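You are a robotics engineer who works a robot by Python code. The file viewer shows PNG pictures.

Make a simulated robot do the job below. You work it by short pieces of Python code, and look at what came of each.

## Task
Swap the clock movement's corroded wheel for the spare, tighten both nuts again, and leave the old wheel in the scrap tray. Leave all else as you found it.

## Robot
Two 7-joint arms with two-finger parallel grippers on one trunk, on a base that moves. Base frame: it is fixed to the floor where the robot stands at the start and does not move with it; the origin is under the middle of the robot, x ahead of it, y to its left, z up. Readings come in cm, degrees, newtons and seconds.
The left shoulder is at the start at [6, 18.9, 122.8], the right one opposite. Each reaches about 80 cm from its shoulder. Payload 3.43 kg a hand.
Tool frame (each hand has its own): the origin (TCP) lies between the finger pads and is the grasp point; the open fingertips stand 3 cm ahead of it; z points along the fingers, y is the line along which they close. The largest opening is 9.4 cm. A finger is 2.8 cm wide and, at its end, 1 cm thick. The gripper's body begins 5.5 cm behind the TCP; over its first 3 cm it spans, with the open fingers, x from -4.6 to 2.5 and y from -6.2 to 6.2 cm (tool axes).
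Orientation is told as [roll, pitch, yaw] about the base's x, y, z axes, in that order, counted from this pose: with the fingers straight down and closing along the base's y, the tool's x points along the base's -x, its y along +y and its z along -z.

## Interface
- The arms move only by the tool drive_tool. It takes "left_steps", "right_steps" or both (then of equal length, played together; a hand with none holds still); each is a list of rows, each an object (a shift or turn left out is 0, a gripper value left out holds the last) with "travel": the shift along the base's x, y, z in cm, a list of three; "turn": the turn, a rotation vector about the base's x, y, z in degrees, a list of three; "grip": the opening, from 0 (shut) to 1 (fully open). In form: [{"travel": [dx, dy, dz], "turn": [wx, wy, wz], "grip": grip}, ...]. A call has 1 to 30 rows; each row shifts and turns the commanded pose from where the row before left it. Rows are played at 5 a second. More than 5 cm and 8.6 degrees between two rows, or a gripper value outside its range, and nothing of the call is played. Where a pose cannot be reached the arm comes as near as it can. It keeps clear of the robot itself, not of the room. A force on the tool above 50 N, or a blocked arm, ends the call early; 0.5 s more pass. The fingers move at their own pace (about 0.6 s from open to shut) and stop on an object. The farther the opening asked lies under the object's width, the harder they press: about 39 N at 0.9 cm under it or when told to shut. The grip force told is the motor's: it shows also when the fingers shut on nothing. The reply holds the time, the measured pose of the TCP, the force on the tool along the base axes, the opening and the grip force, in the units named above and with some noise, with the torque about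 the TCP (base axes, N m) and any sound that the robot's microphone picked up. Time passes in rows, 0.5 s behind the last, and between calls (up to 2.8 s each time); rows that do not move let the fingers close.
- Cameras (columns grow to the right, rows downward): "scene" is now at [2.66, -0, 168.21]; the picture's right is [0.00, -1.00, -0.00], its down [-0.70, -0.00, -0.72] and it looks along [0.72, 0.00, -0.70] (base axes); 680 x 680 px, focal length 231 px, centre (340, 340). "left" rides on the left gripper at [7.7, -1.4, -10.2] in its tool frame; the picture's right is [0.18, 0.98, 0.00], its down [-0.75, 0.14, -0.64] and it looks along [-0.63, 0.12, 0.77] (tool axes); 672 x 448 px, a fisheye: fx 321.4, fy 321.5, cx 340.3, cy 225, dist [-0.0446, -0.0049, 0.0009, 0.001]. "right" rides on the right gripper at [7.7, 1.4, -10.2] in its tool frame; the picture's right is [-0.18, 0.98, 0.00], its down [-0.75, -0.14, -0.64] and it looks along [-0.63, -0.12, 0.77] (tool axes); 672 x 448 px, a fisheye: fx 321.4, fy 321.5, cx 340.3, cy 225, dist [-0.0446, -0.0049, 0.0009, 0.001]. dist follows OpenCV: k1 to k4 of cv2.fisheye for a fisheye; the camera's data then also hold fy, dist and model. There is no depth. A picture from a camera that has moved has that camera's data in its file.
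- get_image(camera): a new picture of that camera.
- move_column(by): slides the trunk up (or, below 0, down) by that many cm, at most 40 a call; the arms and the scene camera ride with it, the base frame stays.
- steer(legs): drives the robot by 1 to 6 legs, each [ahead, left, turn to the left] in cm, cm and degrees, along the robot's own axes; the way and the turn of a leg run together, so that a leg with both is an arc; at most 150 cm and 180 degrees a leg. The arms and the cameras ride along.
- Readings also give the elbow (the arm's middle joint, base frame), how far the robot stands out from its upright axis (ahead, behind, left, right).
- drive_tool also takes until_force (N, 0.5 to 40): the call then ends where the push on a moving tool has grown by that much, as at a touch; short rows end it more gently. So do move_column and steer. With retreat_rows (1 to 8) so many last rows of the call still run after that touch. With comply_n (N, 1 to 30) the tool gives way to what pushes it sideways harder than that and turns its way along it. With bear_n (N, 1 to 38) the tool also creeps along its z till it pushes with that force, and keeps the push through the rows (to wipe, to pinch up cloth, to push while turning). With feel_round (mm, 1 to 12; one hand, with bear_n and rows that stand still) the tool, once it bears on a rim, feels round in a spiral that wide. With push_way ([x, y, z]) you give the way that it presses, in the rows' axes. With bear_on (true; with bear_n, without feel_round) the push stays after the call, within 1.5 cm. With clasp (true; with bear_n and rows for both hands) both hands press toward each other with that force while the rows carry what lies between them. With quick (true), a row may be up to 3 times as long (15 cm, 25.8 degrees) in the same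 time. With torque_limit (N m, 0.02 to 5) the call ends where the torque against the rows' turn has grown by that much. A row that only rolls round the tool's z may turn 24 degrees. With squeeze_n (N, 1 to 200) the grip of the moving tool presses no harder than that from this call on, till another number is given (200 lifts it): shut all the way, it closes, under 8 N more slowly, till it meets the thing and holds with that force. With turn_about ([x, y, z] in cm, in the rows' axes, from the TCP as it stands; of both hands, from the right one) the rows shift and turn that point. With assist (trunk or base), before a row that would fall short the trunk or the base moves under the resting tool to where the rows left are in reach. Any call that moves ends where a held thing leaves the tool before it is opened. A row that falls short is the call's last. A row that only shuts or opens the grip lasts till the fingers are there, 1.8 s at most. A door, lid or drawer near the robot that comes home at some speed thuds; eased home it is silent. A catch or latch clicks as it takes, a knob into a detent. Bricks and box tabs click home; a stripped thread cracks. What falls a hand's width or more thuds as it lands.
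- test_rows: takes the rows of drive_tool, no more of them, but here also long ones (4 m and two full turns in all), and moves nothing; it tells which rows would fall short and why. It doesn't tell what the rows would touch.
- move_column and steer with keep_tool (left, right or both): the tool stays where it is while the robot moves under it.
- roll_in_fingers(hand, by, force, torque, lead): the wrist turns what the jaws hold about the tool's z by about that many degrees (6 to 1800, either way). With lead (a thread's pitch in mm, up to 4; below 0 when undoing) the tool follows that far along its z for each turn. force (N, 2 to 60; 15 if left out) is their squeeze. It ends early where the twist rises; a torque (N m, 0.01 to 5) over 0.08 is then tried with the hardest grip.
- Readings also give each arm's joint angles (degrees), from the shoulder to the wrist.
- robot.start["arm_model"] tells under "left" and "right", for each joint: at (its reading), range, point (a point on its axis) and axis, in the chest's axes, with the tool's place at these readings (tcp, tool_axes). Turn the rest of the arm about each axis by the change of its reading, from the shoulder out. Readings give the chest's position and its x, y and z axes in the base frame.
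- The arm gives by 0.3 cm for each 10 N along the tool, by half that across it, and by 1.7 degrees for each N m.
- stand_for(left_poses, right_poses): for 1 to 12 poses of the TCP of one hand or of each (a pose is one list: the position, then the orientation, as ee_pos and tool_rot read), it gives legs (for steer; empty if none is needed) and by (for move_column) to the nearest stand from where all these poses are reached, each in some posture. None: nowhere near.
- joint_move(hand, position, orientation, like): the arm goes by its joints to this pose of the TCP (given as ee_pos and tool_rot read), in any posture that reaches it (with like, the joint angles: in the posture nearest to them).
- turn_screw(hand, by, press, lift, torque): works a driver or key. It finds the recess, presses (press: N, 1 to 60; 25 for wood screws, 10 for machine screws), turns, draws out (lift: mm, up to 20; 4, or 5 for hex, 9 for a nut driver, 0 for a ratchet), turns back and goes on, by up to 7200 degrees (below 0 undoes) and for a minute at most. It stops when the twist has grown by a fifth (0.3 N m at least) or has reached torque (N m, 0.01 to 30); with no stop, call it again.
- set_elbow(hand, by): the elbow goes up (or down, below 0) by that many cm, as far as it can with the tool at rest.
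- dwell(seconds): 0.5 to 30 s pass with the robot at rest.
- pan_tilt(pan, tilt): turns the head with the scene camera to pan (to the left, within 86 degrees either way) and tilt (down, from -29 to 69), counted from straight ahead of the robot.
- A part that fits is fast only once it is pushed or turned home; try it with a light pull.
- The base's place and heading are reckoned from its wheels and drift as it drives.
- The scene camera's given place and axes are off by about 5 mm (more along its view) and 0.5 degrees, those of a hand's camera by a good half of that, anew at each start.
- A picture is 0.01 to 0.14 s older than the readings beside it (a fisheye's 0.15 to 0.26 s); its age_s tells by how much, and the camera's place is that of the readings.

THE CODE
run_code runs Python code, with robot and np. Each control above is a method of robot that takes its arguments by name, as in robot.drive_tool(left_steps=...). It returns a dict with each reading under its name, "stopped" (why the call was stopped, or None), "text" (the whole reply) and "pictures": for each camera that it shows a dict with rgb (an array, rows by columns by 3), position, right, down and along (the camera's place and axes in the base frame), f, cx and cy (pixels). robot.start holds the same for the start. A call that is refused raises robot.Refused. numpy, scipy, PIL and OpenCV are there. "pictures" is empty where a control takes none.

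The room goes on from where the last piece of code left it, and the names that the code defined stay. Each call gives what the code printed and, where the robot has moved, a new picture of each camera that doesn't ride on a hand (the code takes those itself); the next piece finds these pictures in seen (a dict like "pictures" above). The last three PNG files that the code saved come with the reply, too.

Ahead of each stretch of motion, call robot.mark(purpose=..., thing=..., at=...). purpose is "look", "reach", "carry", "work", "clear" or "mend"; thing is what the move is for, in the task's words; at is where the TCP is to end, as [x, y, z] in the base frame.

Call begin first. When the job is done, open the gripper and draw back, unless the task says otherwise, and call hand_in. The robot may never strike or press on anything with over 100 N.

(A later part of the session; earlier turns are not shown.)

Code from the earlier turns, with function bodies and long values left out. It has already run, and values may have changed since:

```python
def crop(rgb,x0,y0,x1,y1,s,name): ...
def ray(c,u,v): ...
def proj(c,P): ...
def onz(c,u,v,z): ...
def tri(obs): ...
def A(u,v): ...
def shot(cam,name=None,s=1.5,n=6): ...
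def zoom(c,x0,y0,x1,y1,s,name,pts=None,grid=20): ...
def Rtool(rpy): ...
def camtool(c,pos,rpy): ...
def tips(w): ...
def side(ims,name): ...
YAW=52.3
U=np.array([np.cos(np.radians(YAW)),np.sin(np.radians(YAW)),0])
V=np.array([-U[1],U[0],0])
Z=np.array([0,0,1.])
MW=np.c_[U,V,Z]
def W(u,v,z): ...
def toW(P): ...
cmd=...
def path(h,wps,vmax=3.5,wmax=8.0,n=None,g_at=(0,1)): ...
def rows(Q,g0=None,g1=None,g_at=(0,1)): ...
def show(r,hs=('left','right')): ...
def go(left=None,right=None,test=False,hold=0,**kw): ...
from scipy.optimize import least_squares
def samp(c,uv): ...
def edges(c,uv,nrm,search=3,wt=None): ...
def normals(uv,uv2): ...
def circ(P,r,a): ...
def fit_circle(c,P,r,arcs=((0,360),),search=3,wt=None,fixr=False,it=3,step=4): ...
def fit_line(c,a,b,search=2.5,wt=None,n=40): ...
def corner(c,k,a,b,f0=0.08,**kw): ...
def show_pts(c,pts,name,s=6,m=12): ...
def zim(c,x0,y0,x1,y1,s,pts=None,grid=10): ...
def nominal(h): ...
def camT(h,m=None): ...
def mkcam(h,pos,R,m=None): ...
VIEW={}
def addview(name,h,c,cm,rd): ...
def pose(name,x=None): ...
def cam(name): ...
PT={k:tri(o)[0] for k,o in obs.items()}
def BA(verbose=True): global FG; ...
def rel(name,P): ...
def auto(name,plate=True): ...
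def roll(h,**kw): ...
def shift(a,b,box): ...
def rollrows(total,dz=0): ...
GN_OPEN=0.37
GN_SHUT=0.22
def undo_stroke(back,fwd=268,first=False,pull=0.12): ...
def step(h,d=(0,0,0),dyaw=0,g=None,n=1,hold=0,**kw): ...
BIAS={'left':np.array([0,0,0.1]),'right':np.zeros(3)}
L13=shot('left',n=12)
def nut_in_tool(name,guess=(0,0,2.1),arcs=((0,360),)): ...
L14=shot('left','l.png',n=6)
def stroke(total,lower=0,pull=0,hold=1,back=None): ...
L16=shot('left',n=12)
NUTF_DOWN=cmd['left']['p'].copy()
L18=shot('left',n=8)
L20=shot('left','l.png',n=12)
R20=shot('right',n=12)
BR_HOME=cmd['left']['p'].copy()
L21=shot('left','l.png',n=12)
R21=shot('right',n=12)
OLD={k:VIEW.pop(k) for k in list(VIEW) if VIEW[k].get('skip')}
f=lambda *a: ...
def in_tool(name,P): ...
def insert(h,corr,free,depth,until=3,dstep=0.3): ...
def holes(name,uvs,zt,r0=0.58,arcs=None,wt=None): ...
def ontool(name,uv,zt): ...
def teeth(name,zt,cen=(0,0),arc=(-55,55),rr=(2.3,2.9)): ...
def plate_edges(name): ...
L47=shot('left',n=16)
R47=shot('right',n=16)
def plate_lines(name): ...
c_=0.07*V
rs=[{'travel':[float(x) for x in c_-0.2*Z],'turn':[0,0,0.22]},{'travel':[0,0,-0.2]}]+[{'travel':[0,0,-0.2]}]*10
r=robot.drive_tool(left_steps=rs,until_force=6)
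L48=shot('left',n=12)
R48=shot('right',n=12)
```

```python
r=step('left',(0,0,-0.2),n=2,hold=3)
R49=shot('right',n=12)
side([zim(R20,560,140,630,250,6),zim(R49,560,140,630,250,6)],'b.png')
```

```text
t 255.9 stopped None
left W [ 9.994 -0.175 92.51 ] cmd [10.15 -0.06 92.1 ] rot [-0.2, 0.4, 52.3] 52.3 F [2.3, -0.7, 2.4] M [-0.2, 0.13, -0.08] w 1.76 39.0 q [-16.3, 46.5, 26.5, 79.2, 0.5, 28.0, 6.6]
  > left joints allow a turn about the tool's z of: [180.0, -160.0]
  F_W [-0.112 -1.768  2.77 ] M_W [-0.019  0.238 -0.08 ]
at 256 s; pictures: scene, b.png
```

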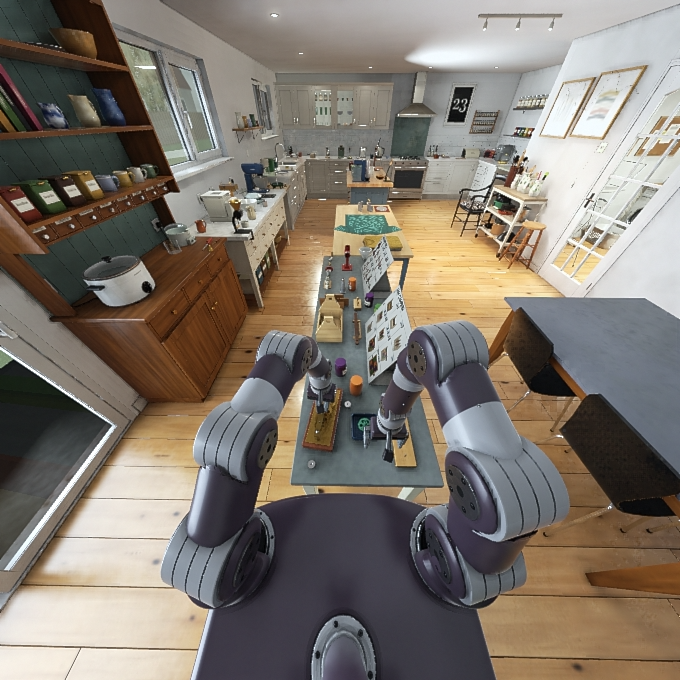

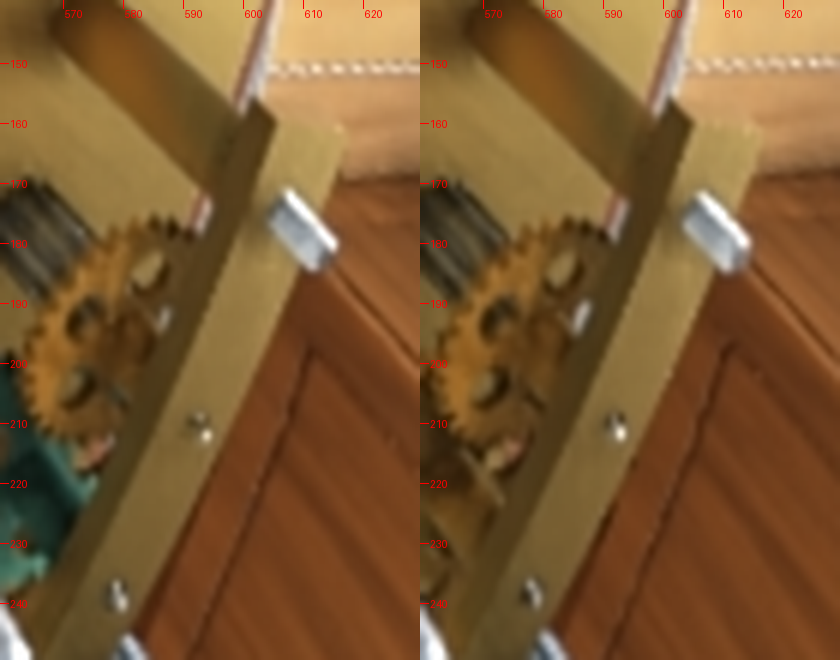

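```python
robot.mark(purpose='clear',thing='bridge',at=list(cmd['left']['p']+3*Z))
r=step('left',g=0.3)
L50=shot('left',n=12);addview('L50','left',L50,cmd['left'],r)
robot.mark(purpose='reach',thing='far nut',at=list(NUTF_DOWN))
sp=dict(wps=[(cmd['left']['p']+2.4*Z,53),(W(11.3,-1.5,96.1),72),(W(15,-6.5,95.4),112),(W(16.7,-8.6,91),137),(NUTF_DOWN+1.9*Z,142.3)],g=0.38,g_at=(0.3,0.7),vmax=3)
r=go(left=sp)
L51=shot('left','l.png',n=12);addview('L51','left',L51,cmd['left'],r)
for k,v in OLD.items(): VIEW[k]=v
for k in ('L5','L6','L11','L18'): VIEW[k]['x']=np.zeros(6);nut_in_tool(k,(0,0,2.15))
P,e=nut_in_tool('L51',(0,0,4.05))
zim(L50,240,0,470,270,3.5,grid=20).save('a.png')
```

```text
t 256.9 stopped None
left W [10.03  -0.173 92.5  ] cmd [10.15 -0.06 92.1 ] rot [-0.3, 0.3, 52.4] 52.3 F [0.4, -0.4, 0.7] M [0.0, 0.0, -0.02] w 2.8 0.0 q [-16.2, 46.4, 26.6, 79.3, 0.4, 28.0, 6.8]
  > left joints allow a turn about the tool's z of: [180.0, -160.0]
  F_W [-0.237 -0.347  0.32 ] M_W [ 0.    0.   -0.02]
t 260.7 stopped None
left W [16.702 -8.855 87.55 ] cmd [16.8  -8.6  87.45] rot [0.2, 0.0, 142.2] 142.3 F [-0.8, 0.7, -0.1] M [0.0, 0.01, -0.01] w 3.57 0.1 q [-25.0, 70.6, 15.1, 52.7, 0.1, 41.7, 105.5]
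  > left joints allow a turn about the tool's z of: [270.0, -60.0]
px [343.607 182.664] r 1.279 md 0.009 tool@guess z [0.028 0.007 2.15 ] tool@size [-0.007  0.014  2.208]
px [342.534 182.589] r 1.272 md 0.012 tool@guess z [ 0.023 -0.041  2.15 ] tool@size [-0.051 -0.026  2.271]
px [343.329 181.262] r 1.268 md 0.008 tool@guess z [ 0.098 -0.019  2.15 ] tool@size [-0.003  0.002  2.317]
px [343.141 182.688] r 1.272 md 0.006 tool@guess z [ 0.023 -0.013  2.15 ] tool@size [-0.051  0.002  2.271]
px [344.198 159.01 ] r 1.245 md 0.005 tool@guess z [0.231 0.02  4.05 ] tool@size [-0.004  0.071  4.506]
at 261 s; pictures: scene, l.png, a.png
```

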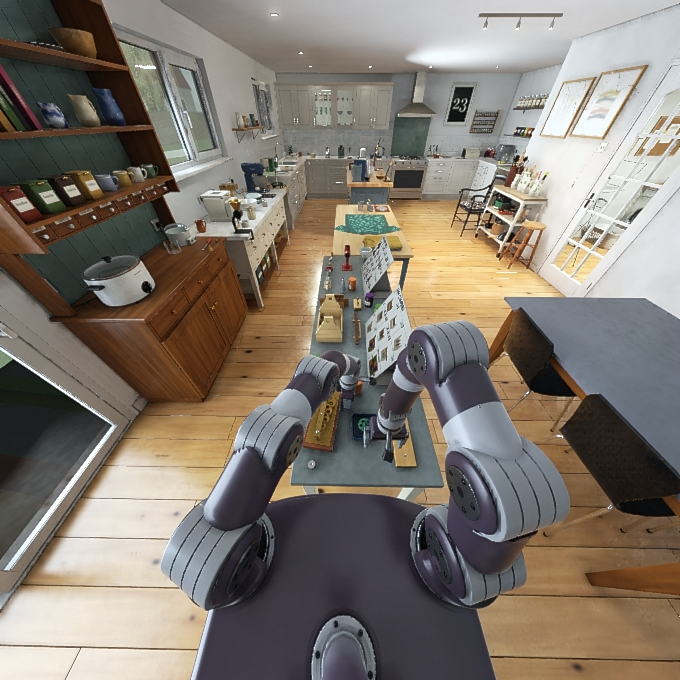

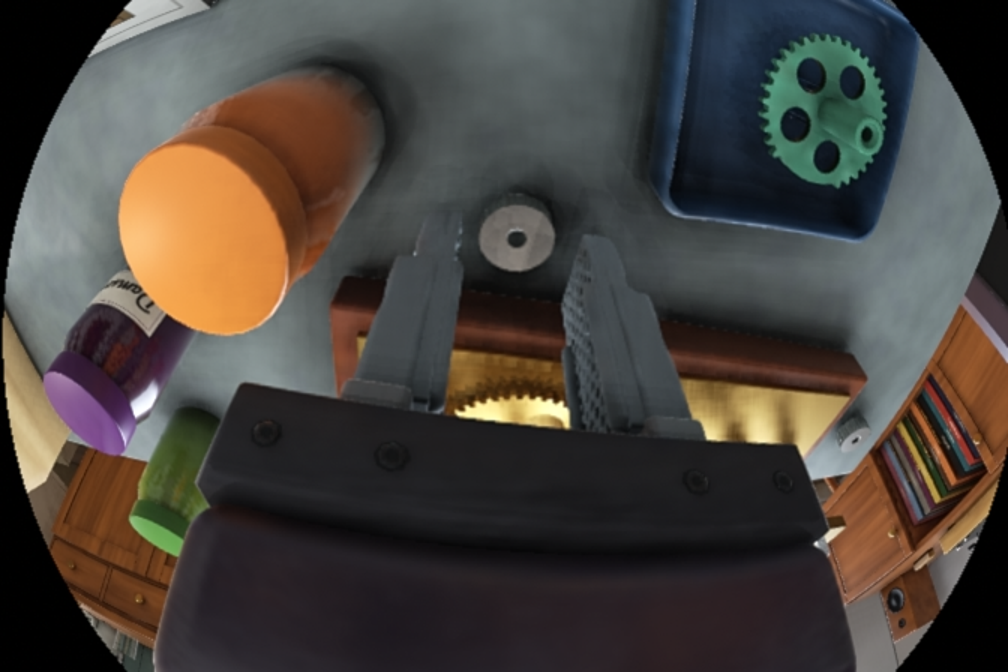

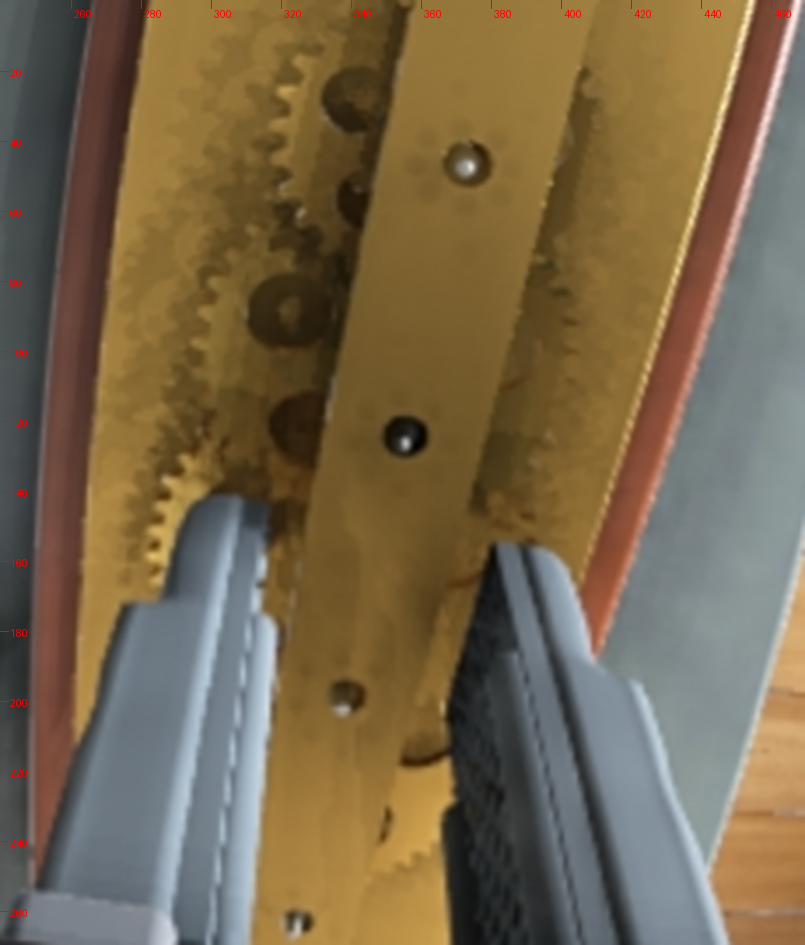

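```python
def toolvec(h,x,y): 
    return Rtool([0,0,cmd[h]['yaw']])@np.array([x,y,0.])
r=go(left=dict(wps=[(cmd['left']['p']+toolvec('left',0.06,0.05)-2.15*Z,142.3)],g=GN_OPEN,vmax=1.2))
L52=shot('left',n=12);addview('L52','left',L52,cmd['left'],r)
P,e=nut_in_tool('L52',(0,0,2.2))
side([zim(L18,295,130,395,220,6),zim(L52,295,130,395,220,6)],'a.png')
for n,b in [('tray',(440,120,500,175)),('jar',(170,30,260,110)),('wood',(205,185,250,230)),('nutN',(560,290,600,330))]:
    try: print(n,shift(L18,L52,b))
    except: print(n,'fail')
```

```text
t 261.6 stopped None
left W [16.559 -8.751 85.41 ] cmd [16.75 -8.66 85.3 ] rot [0.3, 0.0, 142.2] 142.3 F [-0.2, -0.5, -0.4] M [0.05, -0.01, -0.01] w 3.57 0.1 q [-25.0, 74.2, 14.7, 50.3, 0.1, 40.8, 105.5]
  > left joints allow a turn about the tool's z of: [270.0, -60.0]
px [340.411 184.977] r 1.297 md 0.006 tool@guess z [-0.15  -0.105  2.2  ] tool@size [-0.08  -0.119  2.088]
tray (array([-1.374,  2.279]), 0.9841775833406328)
jar (array([-4.33 ,  1.189]), 0.9973518304257272)
wood (array([-3.56 ,  2.316]), 0.995804855811921)
nutN (array([-0.798,  0.987]), 0.9917251245756014)
at 262 s; pictures: scene, a.png
```

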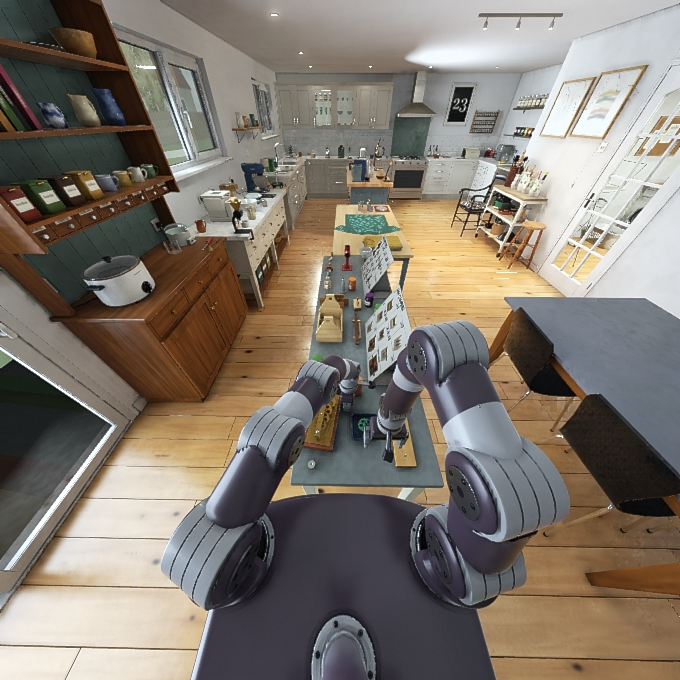

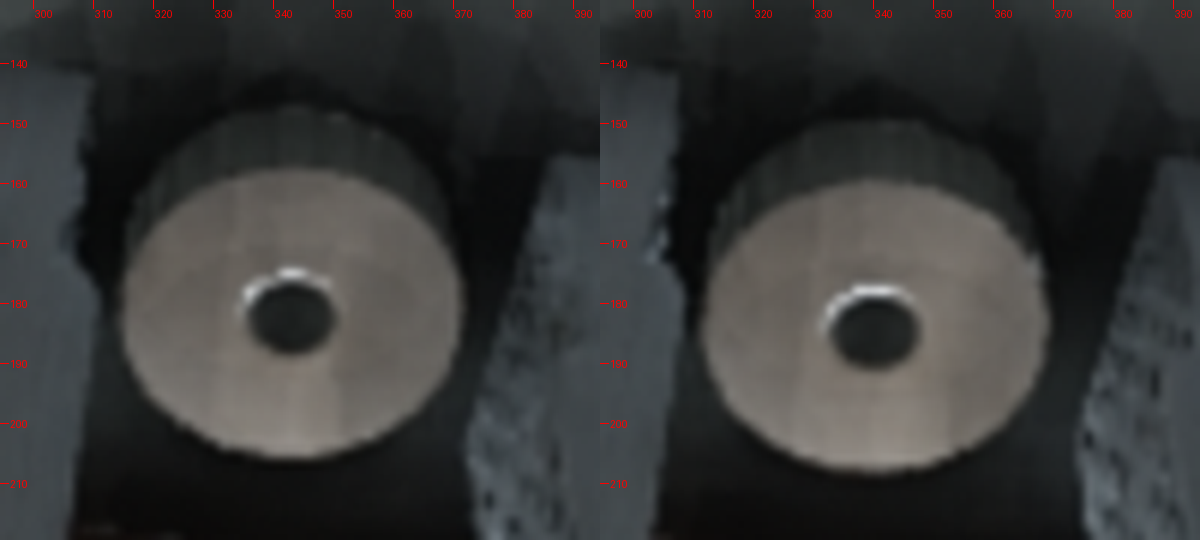

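```python
d=toolvec('left',-0.04,-0.08)
r=robot.drive_tool(left_steps=[{'travel':[float(x) for x in d]},{'grip':0.2},{}]);cmd['left']['p']=cmd['left']['p']+d;cmd['left']['g']=0.2;show(r,('left',))
robot.mark(purpose='carry',thing='far nut',at=list(W(20.155,-0.165,94.4)))
HOV=W(20.155,-0.14,95.7)
sp=dict(wps=[(cmd['left']['p']+2.0*Z,143),(W(17.0,-8.3,92.8),155),(W(18.8,-4,96.3),183),(HOV,205)],vmax=3)
go(left=sp,test=True)
r=go(left=sp)
L53=shot('left','l.png',n=16);addview('L53','left',L53,cmd['left'],r)
c=cam('L53');zim(L53,255,50,445,240,5,proj(c,[PT['plateFL'],PT['plateFR']])).save('a.png')
```

```text
t 262.4 stopped None
left W [16.765 -8.806 85.38 ] cmd [16.83 -8.62 85.3 ] rot [0.3, 0.0, 142.2] 142.3 F [-0.5, -0.8, 0.2] M [0.01, 0.03, 0.0] w 2.43 24.0 q [-25.0, 74.5, 14.5, 49.9, 0.1, 41.2, 105.5]
  > left joints allow a turn about the tool's z of: [270.0, -60.0]
11 every row is in reach
t 265.0 stopped None
left W [20.067 -0.225 95.85 ] cmd [20.155 -0.14  95.7  ] rot [0.1, 0.1, -155.1] 205.0 F [-0.1, 0.4, 0.2] M [0.0, -0.01, 0.0] w 2.43 23.9 q [-15.1, 62.1, 13.0, 55.3, 0.2, 49.4, 158.3]
  > left joints allow a turn about the tool's z of: [330.0, -10.0]
at 265 s; pictures: scene, l.png, a.png
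```

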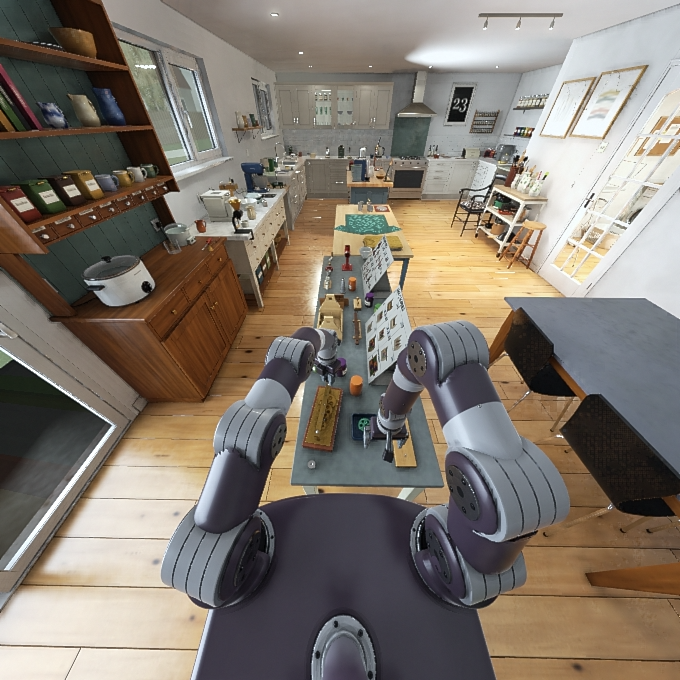

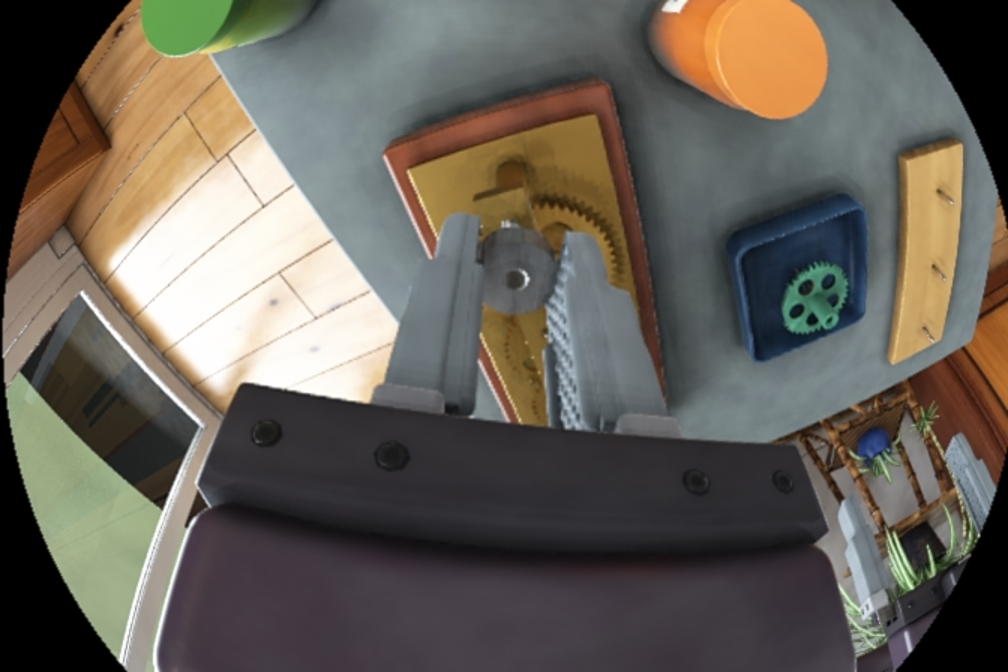

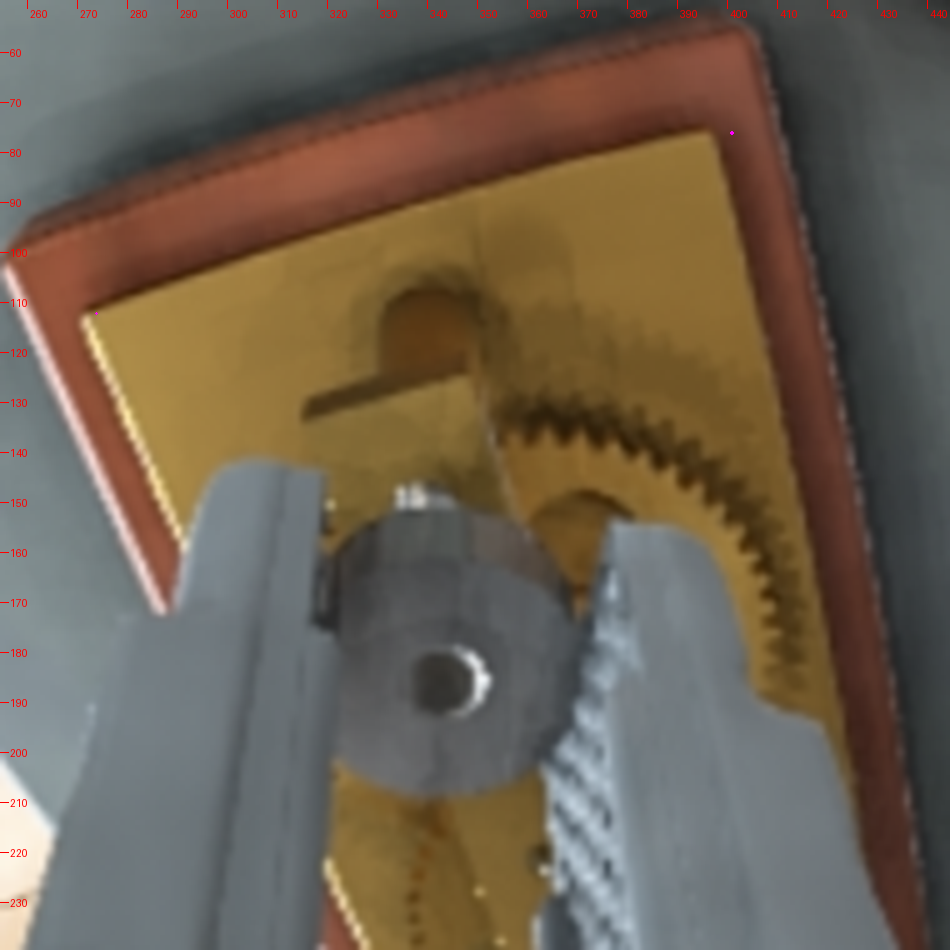

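```python
def plate_frame(name,far=True,guess=None):
    """plate corners seen in this view, in the tool frame, scaled by the plate's width (9.0)"""
    c=cam(name);p_,R_=pose(name);K=[]
    ks=(('plateFR',1),('plateFL',-1)) if far else (('plateR',1),('plateL',-1));su=-1 if far else 1
    for i,(k,sg) in enumerate(ks):
        P=PT[k];k0=proj(c,P);dl=(np.array(guess[i])-k0) if guess else np.zeros(2)
        for _ in range(2):
            q,e=corner(c,k0+dl,proj(c,P+sg*3*V)+dl,proj(c,P+su*2.4*U)+dl,search=2.5);dl=q-k0
        K.append(q)
    X=np.array([onz(c,*q,84.72) for q in K]);s=9.0/np.linalg.norm(X[0]-X[1]);X=c['position']+(X-c['position'])*s
    Xt=(X-p_)@R_;mid=Xt.mean(0);ev=(Xt[1]-Xt[0])/9.0;eu=np.cross(ev,[0,0,-1.])
    return mid,eu,ev,K
addview('L14','left',L14,dict(p=W(20.155,-0.165,94.02),yaw=198),r);addview('L16','left',L16,dict(p=W(20.155,-0.165,94.55),yaw=198),r)
VIEW['L15']['x']=np.zeros(6)
ARC=((0,360),)
def nut_px(name,uv,zt):
    c=cam(name);p_,R_=pose(name);a0=cmd_yaw(name)
    P,rn,e,md=fit_circle(c,onz(c,*uv,p_[2]-zt),1.28,arcs=((a0-45,a0+50),(a0+135,a0+225)),search=2,fixr=True)
    return proj(c,P),e
def cmd_yaw(name): return VIEW[name]['yaw']-YAW
ims=[]
for nm,g,uv,ntop in (('L14',[(397.5,74.3),(268,130)],(343.3,183),7.05+0.075),('L15',[(397,74.3),(269,126.5)],(343.3,182),7.05+0.37),('L16',[(396,73.5),(269,125)],(343.3,181),7.05+0.55),('L53',[(396.7,75.7),(270.5,112.3)],(343,185.8),None)):
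    mid,eu,ev,K=plate_frame(nm,True,g)
    stud=mid-1.8*eu
    zt=mid[2]-ntop if ntop else 2.05
    px,e=nut_px(nm,uv,zt);nt=ontool(nm,px,zt)
    print(nm,np.round(K,1).tolist(),'stud',stud,'nut',nt,px,'nut-stud',(nt-stud)[:2],'in u,v',(nt-stud)[:2]@eu[:2],(nt-stud)[:2]@ev[:2])
    ims.append(zim(VIEW[nm]['c'],260,65,410,215,3.5,np.r_[K,e]))
side(ims[:2],'a.png');side(ims[2:],'b.png')
```

```text
L14 [[396.5, 74.1], [267.4, 131.1]] stud [-0.024 -0.037  9.209] nut [ 0.033 -0.011  2.084] [343.248 183.283] nut-stud [0.058 0.026] in u,v 0.031765620019509964 -0.054847581202175213
L15 [[396.9, 73.6], [268.4, 126.9]] stud [ 0.01  -0.03   9.591] nut [ 0.013 -0.013  2.171] [343.111 182.622] nut-stud [0.003 0.017] in u,v -0.006733213776909584 -0.01585448602244887
L16 [[394.7, 72.8], [268.6, 126.3]] stud [-0.046 -0.083  9.912] nut [-0.018  0.002  2.312] [343.261 181.595] nut-stud [0.027 0.085] in u,v -0.025807950860080395 -0.08513649194414837
L53 [[396.9, 75.2], [270.2, 113.0]] stud [-0.018 -0.135 10.942] nut [-0.096 -0.012  2.05 ] [342.694 186.089] nut-stud [-0.078  0.123] in u,v -0.1260462491895477 -0.07207659215281952
at 265 s; pictures: a.png, b.png
```

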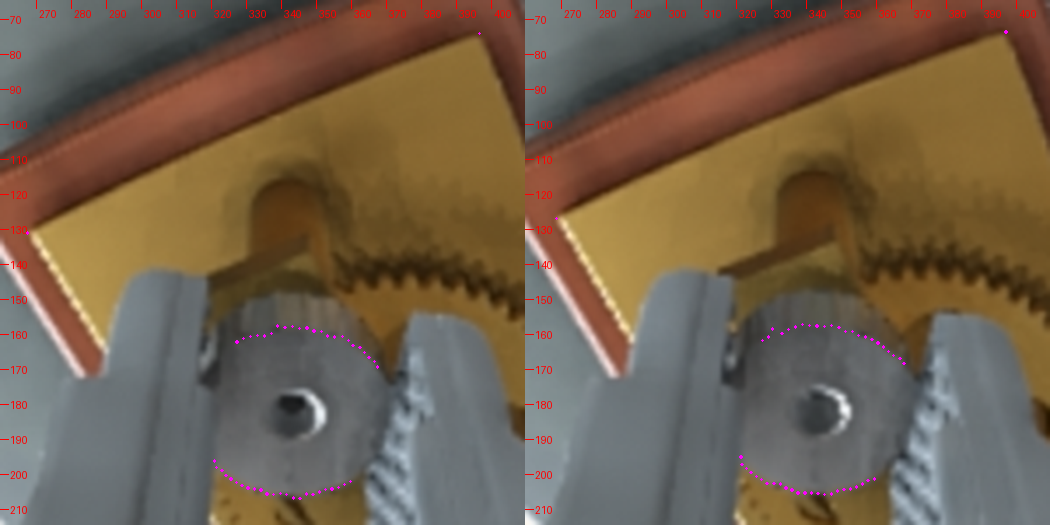

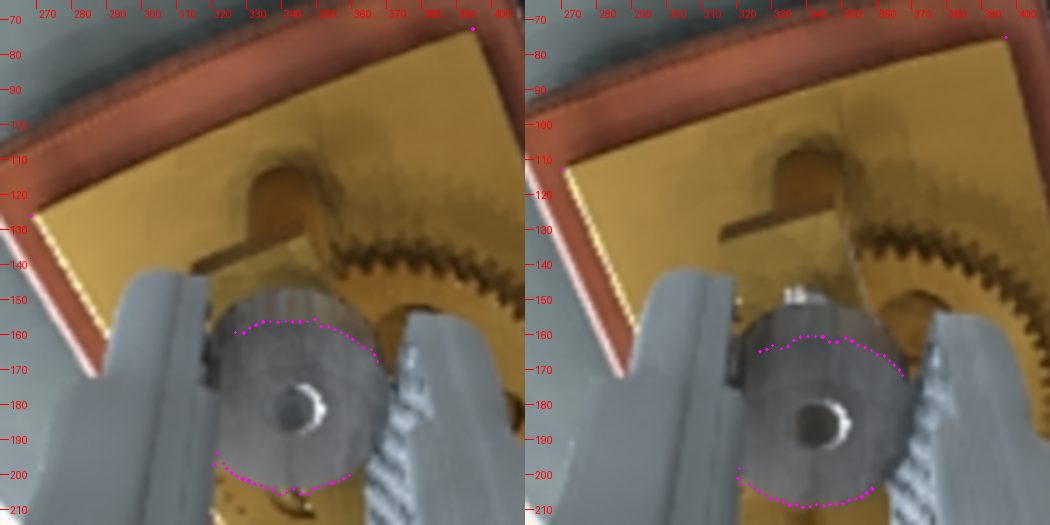

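```python
r=go(left=dict(wps=[(cmd['left']['p']+toolvec('left',0.09,-0.08)-0.55*Z,205)],vmax=0.4))
L54=shot('left',n=16);addview('L54','left',L54,cmd['left'],r)
def align(nm,far,g,uv,zt):
    mid,eu,ev,K=plate_frame(nm,far,g);stud=mid+(-1.8 if far else 1.8)*eu
    px,e=nut_px(nm,uv,zt);nt=ontool(nm,px,zt)
    print(nm,np.round(K,1).tolist(),'stud',stud,'nut',nt,px,'nut-stud',(nt-stud)[:2],'nut top over plate',round(mid[2]-zt,2))
    return stud,nt,np.r_[K,e]
stud,nt,pts=align('L54',True,[(399,76),(270,115)],(343,185.8),2.05)
zim(L54,260,65,410,215,6,pts).save('a.png')
```

```text
t 265.7 stopped None
left W [20.15  -0.136 95.29 ] cmd [20.272 -0.11  95.15 ] rot [0.1, 0.1, -155.2] 205.0 F [0.4, 0.4, 0.2] M [-0.02, -0.01, 0.02] w 2.43 23.3 q [-15.0, 63.0, 12.9, 54.6, 0.2, 49.2, 158.2]
  > left joints allow a turn about the tool's z of: [330.0, -10.0]
L54 [[401.4, 78.3], [272.2, 115.5]] stud [-0.066  0.09  10.54 ] nut [-0.095 -0.005  2.05 ] [342.847 186.097] nut-stud [-0.029 -0.096] nut top over plate 8.49
at 266 s; pictures: scene, a.png
```

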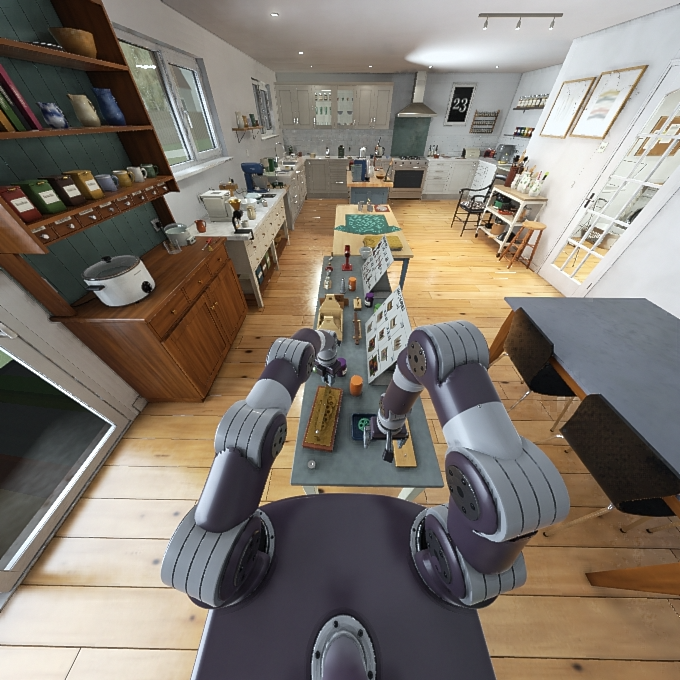

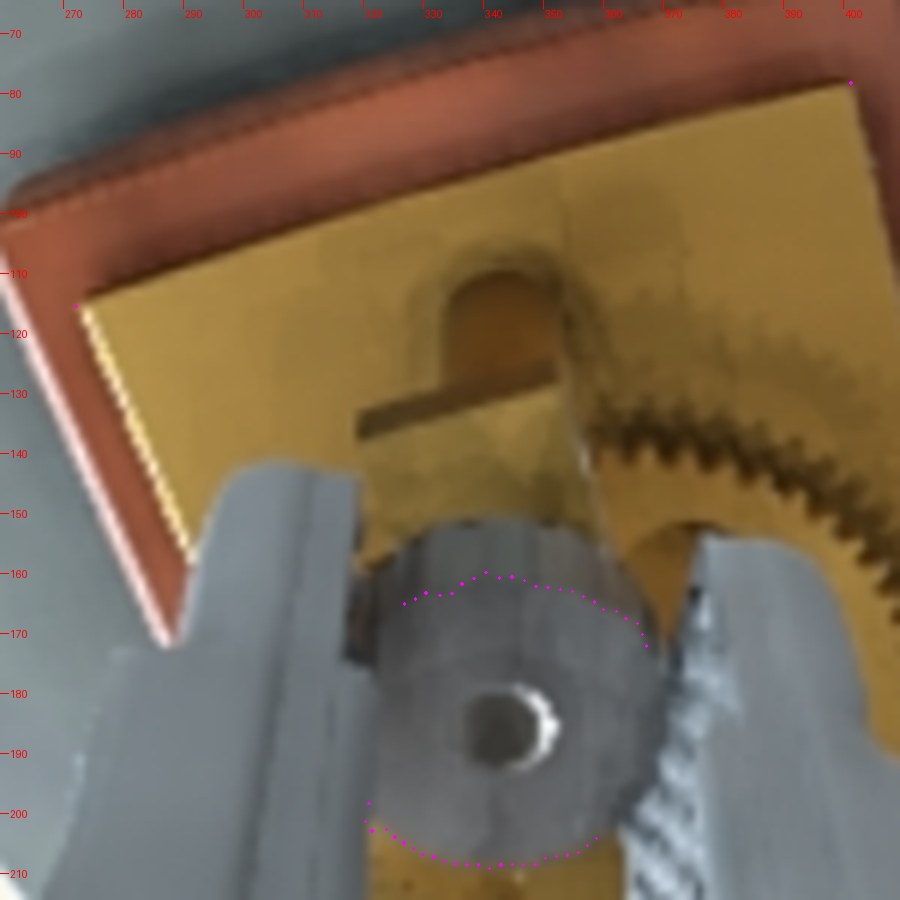

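```python
BIAS['left']=np.array([0,0,0.14])
cc=toolvec('left',0.04,0.04)@MW
r=insert('left',cc[:2],0.2,1.3,until=3,dstep=0.14)
L55=shot('left',n=16);addview('L55','left',L55,cmd['left'],r)
stud,nt,pts=align('L55',True,[(402,79),(269,119)],(343,185.8),2.05)
zim(L55,260,65,410,215,6,pts).save('a.png')
```

```text
t 267.4 stopped stopped in row 6 (left hand): the force on the tool changed by as much as was asked; the commanded pose now lies on the row's line, as far along as the tool got
left W [20.189 -0.334 94.77 ] cmd [20.289 -0.164 94.63 ] rot [0.1, 0.1, -155.2] 205.0 F [0.2, 0.4, -0.1] M [0.0, 0.03, 0.02] w 2.43 23.6 q [-15.1, 63.8, 12.8, 54.1, 0.2, 49.1, 158.3]
  > left joints allow a turn about the tool's z of: [330.0, -10.0]
  > stopped in row 6 (left hand): the force on the tool changed by as much as was asked; the commanded pose now lies on the row's line, as far along as the tool got
  went down 0.5200000000000102 F_W [ 0.439  0.086 -0.1  ]
L55 [[401.5, 81.1], [269.0, 119.5]] stud [-0.128 -0.002  9.903] nut [-0.097 -0.006  2.05 ] [342.825 186.13 ] nut-stud [ 0.031 -0.004] nut top over plate 7.85
at 267 s; pictures: scene, a.png
```

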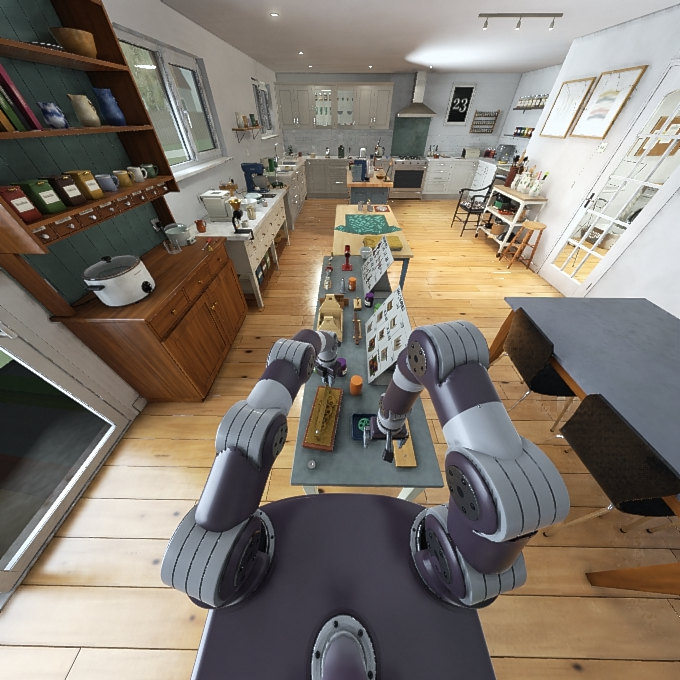

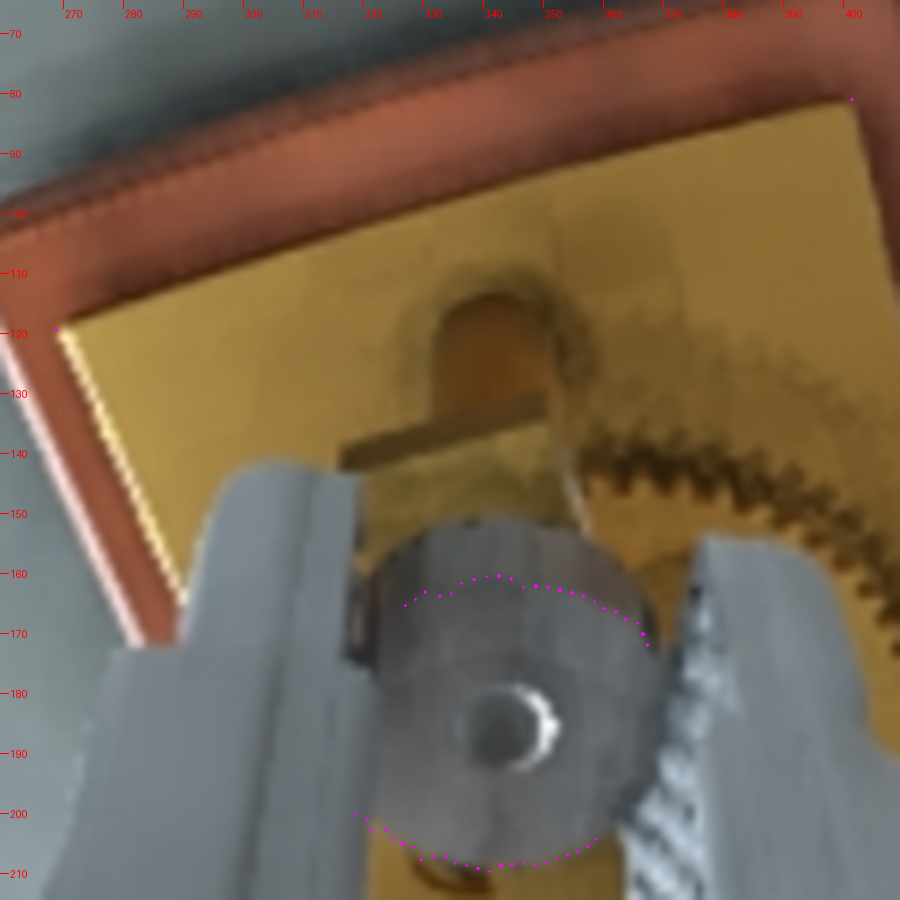

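```python
robot.mark(purpose='work',thing='far nut',at=list(W(20.2,-0.165,93.9)))
offn=toolvec('left',-0.09,0)
rs=[{},{},{}]+[{'turn':[0,0,-x]} for x in [6,10]+[14]*18+[7]]+[{},{}]
try:
    r=robot.drive_tool(left_steps=rs,bear_n=3,torque_limit=0.15,turn_about=[float(x) for x in offn])
except robot.Refused as e:
    print('refused',e); r=None
if r:
    cen=cmd['left']['p']+offn
    cmd['left']['yaw']=-70 if r['stopped'] is None else (r['left_tool_rot'][2]+90)%360-90
    cmd['left']['p']=cen-toolvec('left',-0.09,0);cmd['left']['p'][2]=r['left_ee_pos'][2]-0.14
    show(r,('left',));print(r.get('left_mean force'))
    L56=shot('left','l.png',n=16);addview('L56','left',L56,cmd['left'],r)
```

```text
t 272.8 stopped None
left W [20.12  -0.261 94.24 ] cmd [20.257 -0.047 94.1  ] rot [-0.2, 0.3, -70.2] -70 F [-1.2, 0.2, 2.1] M [0.05, -0.03, 0.0] w 2.4 22.7 q [-15.2, 64.5, 13.7, 52.6, -0.5, 49.2, -116.2]
  > left joints allow a turn about the tool's z of: [50.0, -280.0]
[-1.15, -0.38, 2.37]
at 273 s; pictures: scene, l.png
```

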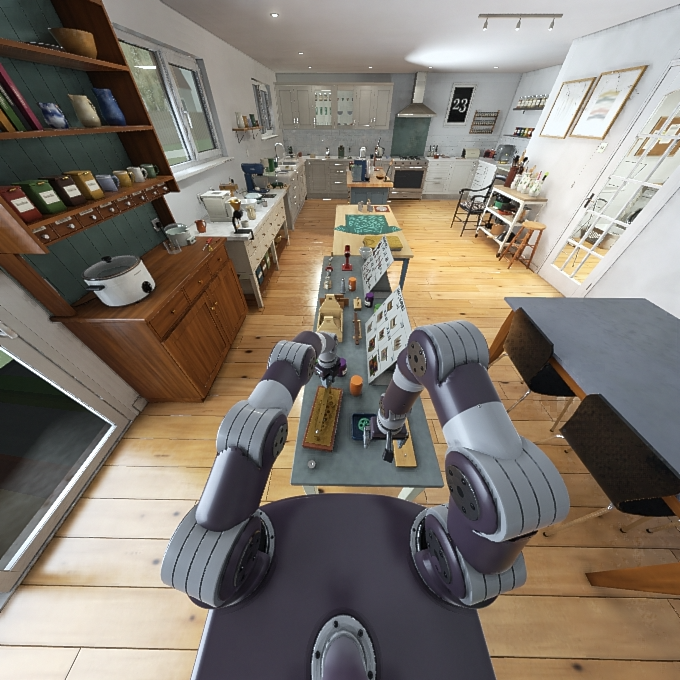

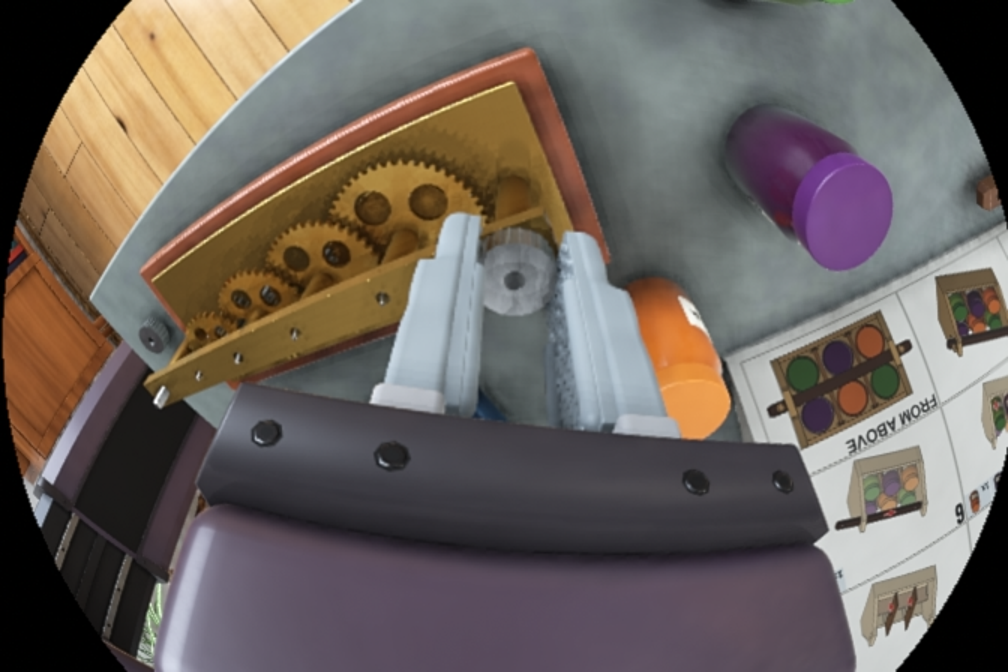

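```python
VIEW['L13']['x']=np.zeros(6)
stud,nt,pts=align('L13',True,[(342,55),(388,180)],(341.5,185.1),2.05) if False else (0,0,0)
c=cam('L56')
def corner_only(nm,g):
    c=cam(nm);P=PT['plateFL'];k0=proj(c,P);dl=np.array(g)-k0
    for _ in range(2):
        q,e=corner(c,k0+dl,proj(c,P-4*V)+dl,proj(c,P-8*U)+dl);dl=q-k0
    return q
for nm,g in(('L13',(342,55)),('L56',(343,55))): print(nm,corner_only(nm,g))
side([zim(L13,290,40,410,220,4.5),zim(L56,290,40,410,220,4.5)],'a.png')
print(nut_px('L56',(342.8,186.3),2.05)[0],nut_px('L13',(341.5,185.1),2.05)[0])
for n,b in [('w4 hole',(270,118,300,150)),('stud',(97,252,118,278)),('pin3',(186,212,206,232))]: print(n,shift(L13,L56,b))
```

```text
L13 [340.508  52.637]
L56 [342.179  52.952]
[342.847 186.943] [341.793 185.159]
w4 hole (array([10.22 ,  1.812]), 0.7694740699085328)
stud (array([ 0.749, -3.405]), 0.9867890543910225)
pin3 (array([-3.54 , -3.713]), 0.29300561807583014)
at 273 s; pictures: a.png
```

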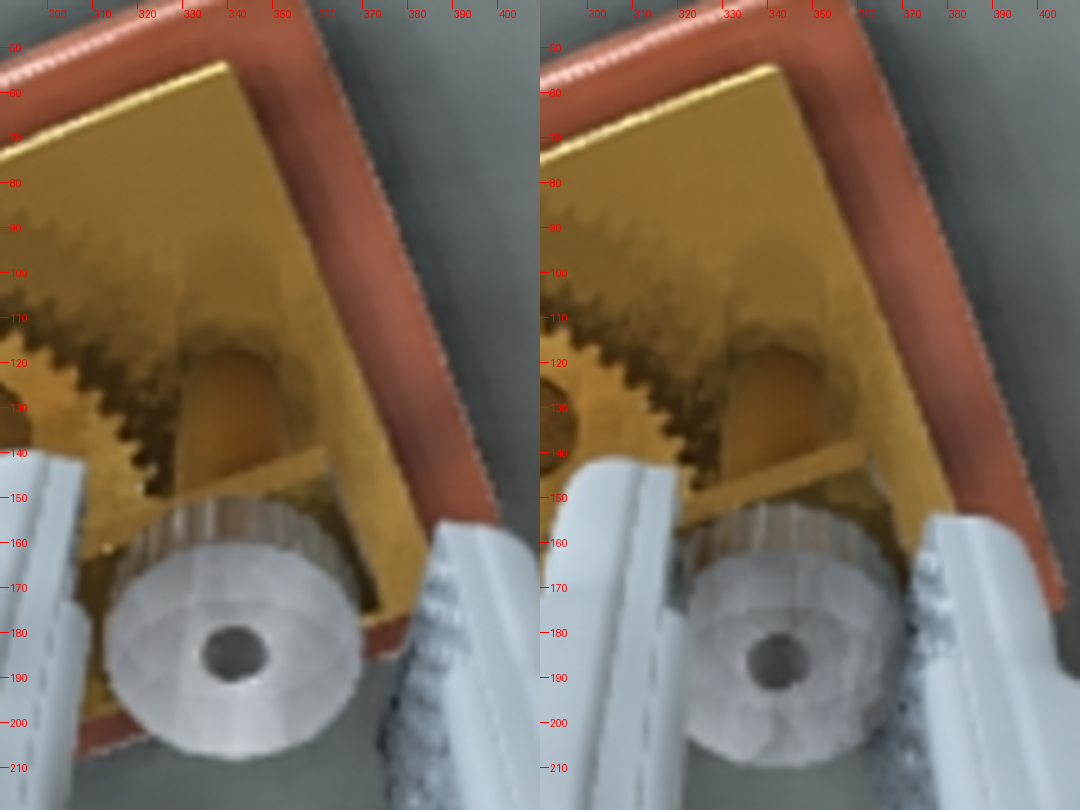

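```python
def tighten_stroke(total=268,back=268,shift_=None,limit=0.08,rate=24):
    rs=[{'grip':GN_OPEN}]+rollrows(back)
    if shift_ is not None: rs[1]['travel']=[float(x) for x in shift_]
    r=robot.drive_tool(left_steps=rs+[{'grip':GN_SHUT}])
    cmd['left']['yaw']+=back;cmd['left']['g']=GN_SHUT
    if shift_ is not None: cmd['left']['p']=cmd['left']['p']+shift_
    if r['stopped']: show(r,('left',));return r
    return turn_in(total,limit,rate)
def turn_in(total,limit,rate,hold=0):
    if rate==24: rs=rollrows(-total,-0.1*total/360)
    else:
        n=int(np.ceil(total/rate));rs=[{'turn':[0,0,-total/n],'travel':[0,0,-0.1*total/360/n]}]*n
    r=robot.drive_tool(left_steps=rs+[{}]*hold,torque_limit=limit)
    y0=cmd['left']['yaw'];done=total if r['stopped'] is None else (y0-r['left_tool_rot'][2]+20)%360-20
    cmd['left']['yaw']=y0-done;cmd['left']['p']=cmd['left']['p']-0.1*done/360*Z
    show(r,('left',));print('  turned',round(done,1),r.get('left_mean force'));return r
r=tighten_stroke(shift_=toolvec('left',-0.10,0))
if r['stopped'] is None and np.abs(r['left_ft_force']).max()<5:
    r=tighten_stroke()
L57=shot('left',n=16);addview('L57','left',L57,cmd['left'],r)
side([zim(L13,290,40,410,220,4.5),zim(L57,290,40,410,220,4.5)],'a.png')
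print(nut_px('L57',(342.8,184.3),2.05)[0],corner_only('L57',(342,54)))
```

```text
t 279.7 stopped None
left W [20.159 -0.18  94.06 ] cmd [20.204 -0.131 94.026] rot [0.0, 0.4, -70.0] -70 F [-1.4, 0.1, 0.5] M [0.03, 0.01, 0.02] w 2.5 19.1 q [-15.2, 63.8, 15.1, 52.0, -0.4, 48.9, -116.2]
  > left joints allow a turn about the tool's z of: [50.0, -280.0]
  turned 268 None
t 286.6 stopped None
left W [20.021 -0.198 93.84 ] cmd [20.204 -0.131 93.951] rot [-0.2, 0.3, -70.1] -70 F [-0.6, 0.7, 0.0] M [0.0, -0.03, -0.02] w 2.41 15.2 q [-15.3, 63.8, 15.6, 51.3, -0.5, 49.1, -116.1]
  > left joints allow a turn about the tool's z of: [50.0, -280.0]
  turned 268 None
[343.   187.34] [346.968  52.077]
at 287 s; pictures: scene, a.png
```

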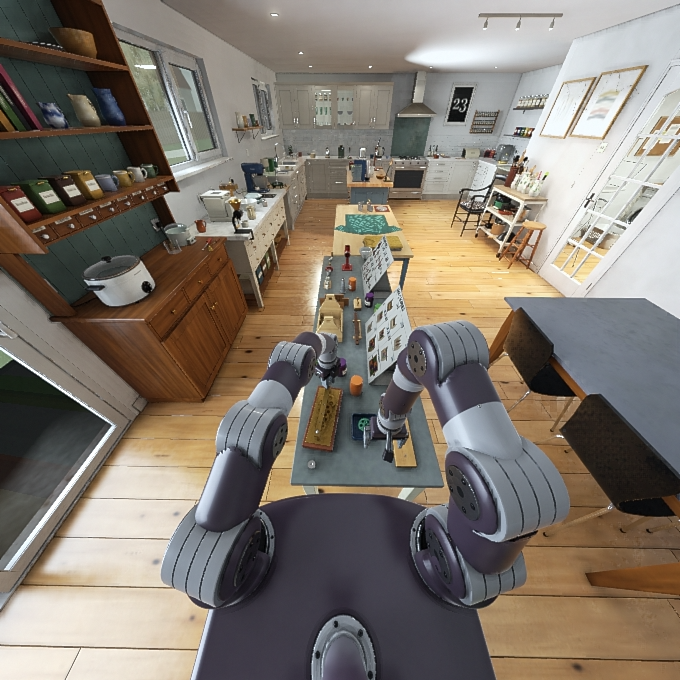

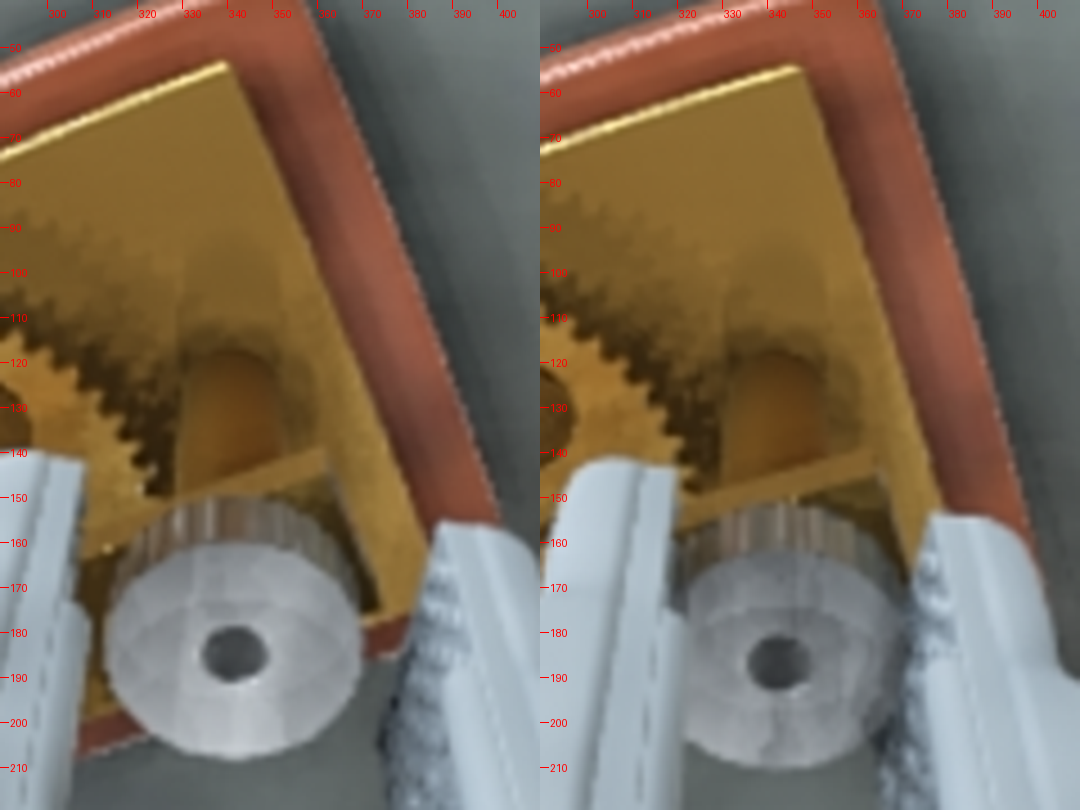

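```python
R57=shot('right',n=12)
side([zim(L56,60,0,460,300,1.6,grid=0),zim(L57,60,0,460,300,1.6,grid=0)],'a.png')
side([zim(R49,490,70,660,300,3.3,grid=20),zim(R57,490,70,660,300,3.3,grid=20)],'b.png')
print(shift(L56,L57,(480,60,600,190)),shift(L56,L57,(500,220,640,330)))
```

```text
(array([-0.41, 12.05]), 0.9816831034026736) (array([-9.439, 10.912]), 0.8275960114442582)
at 287 s; pictures: a.png, b.png
```

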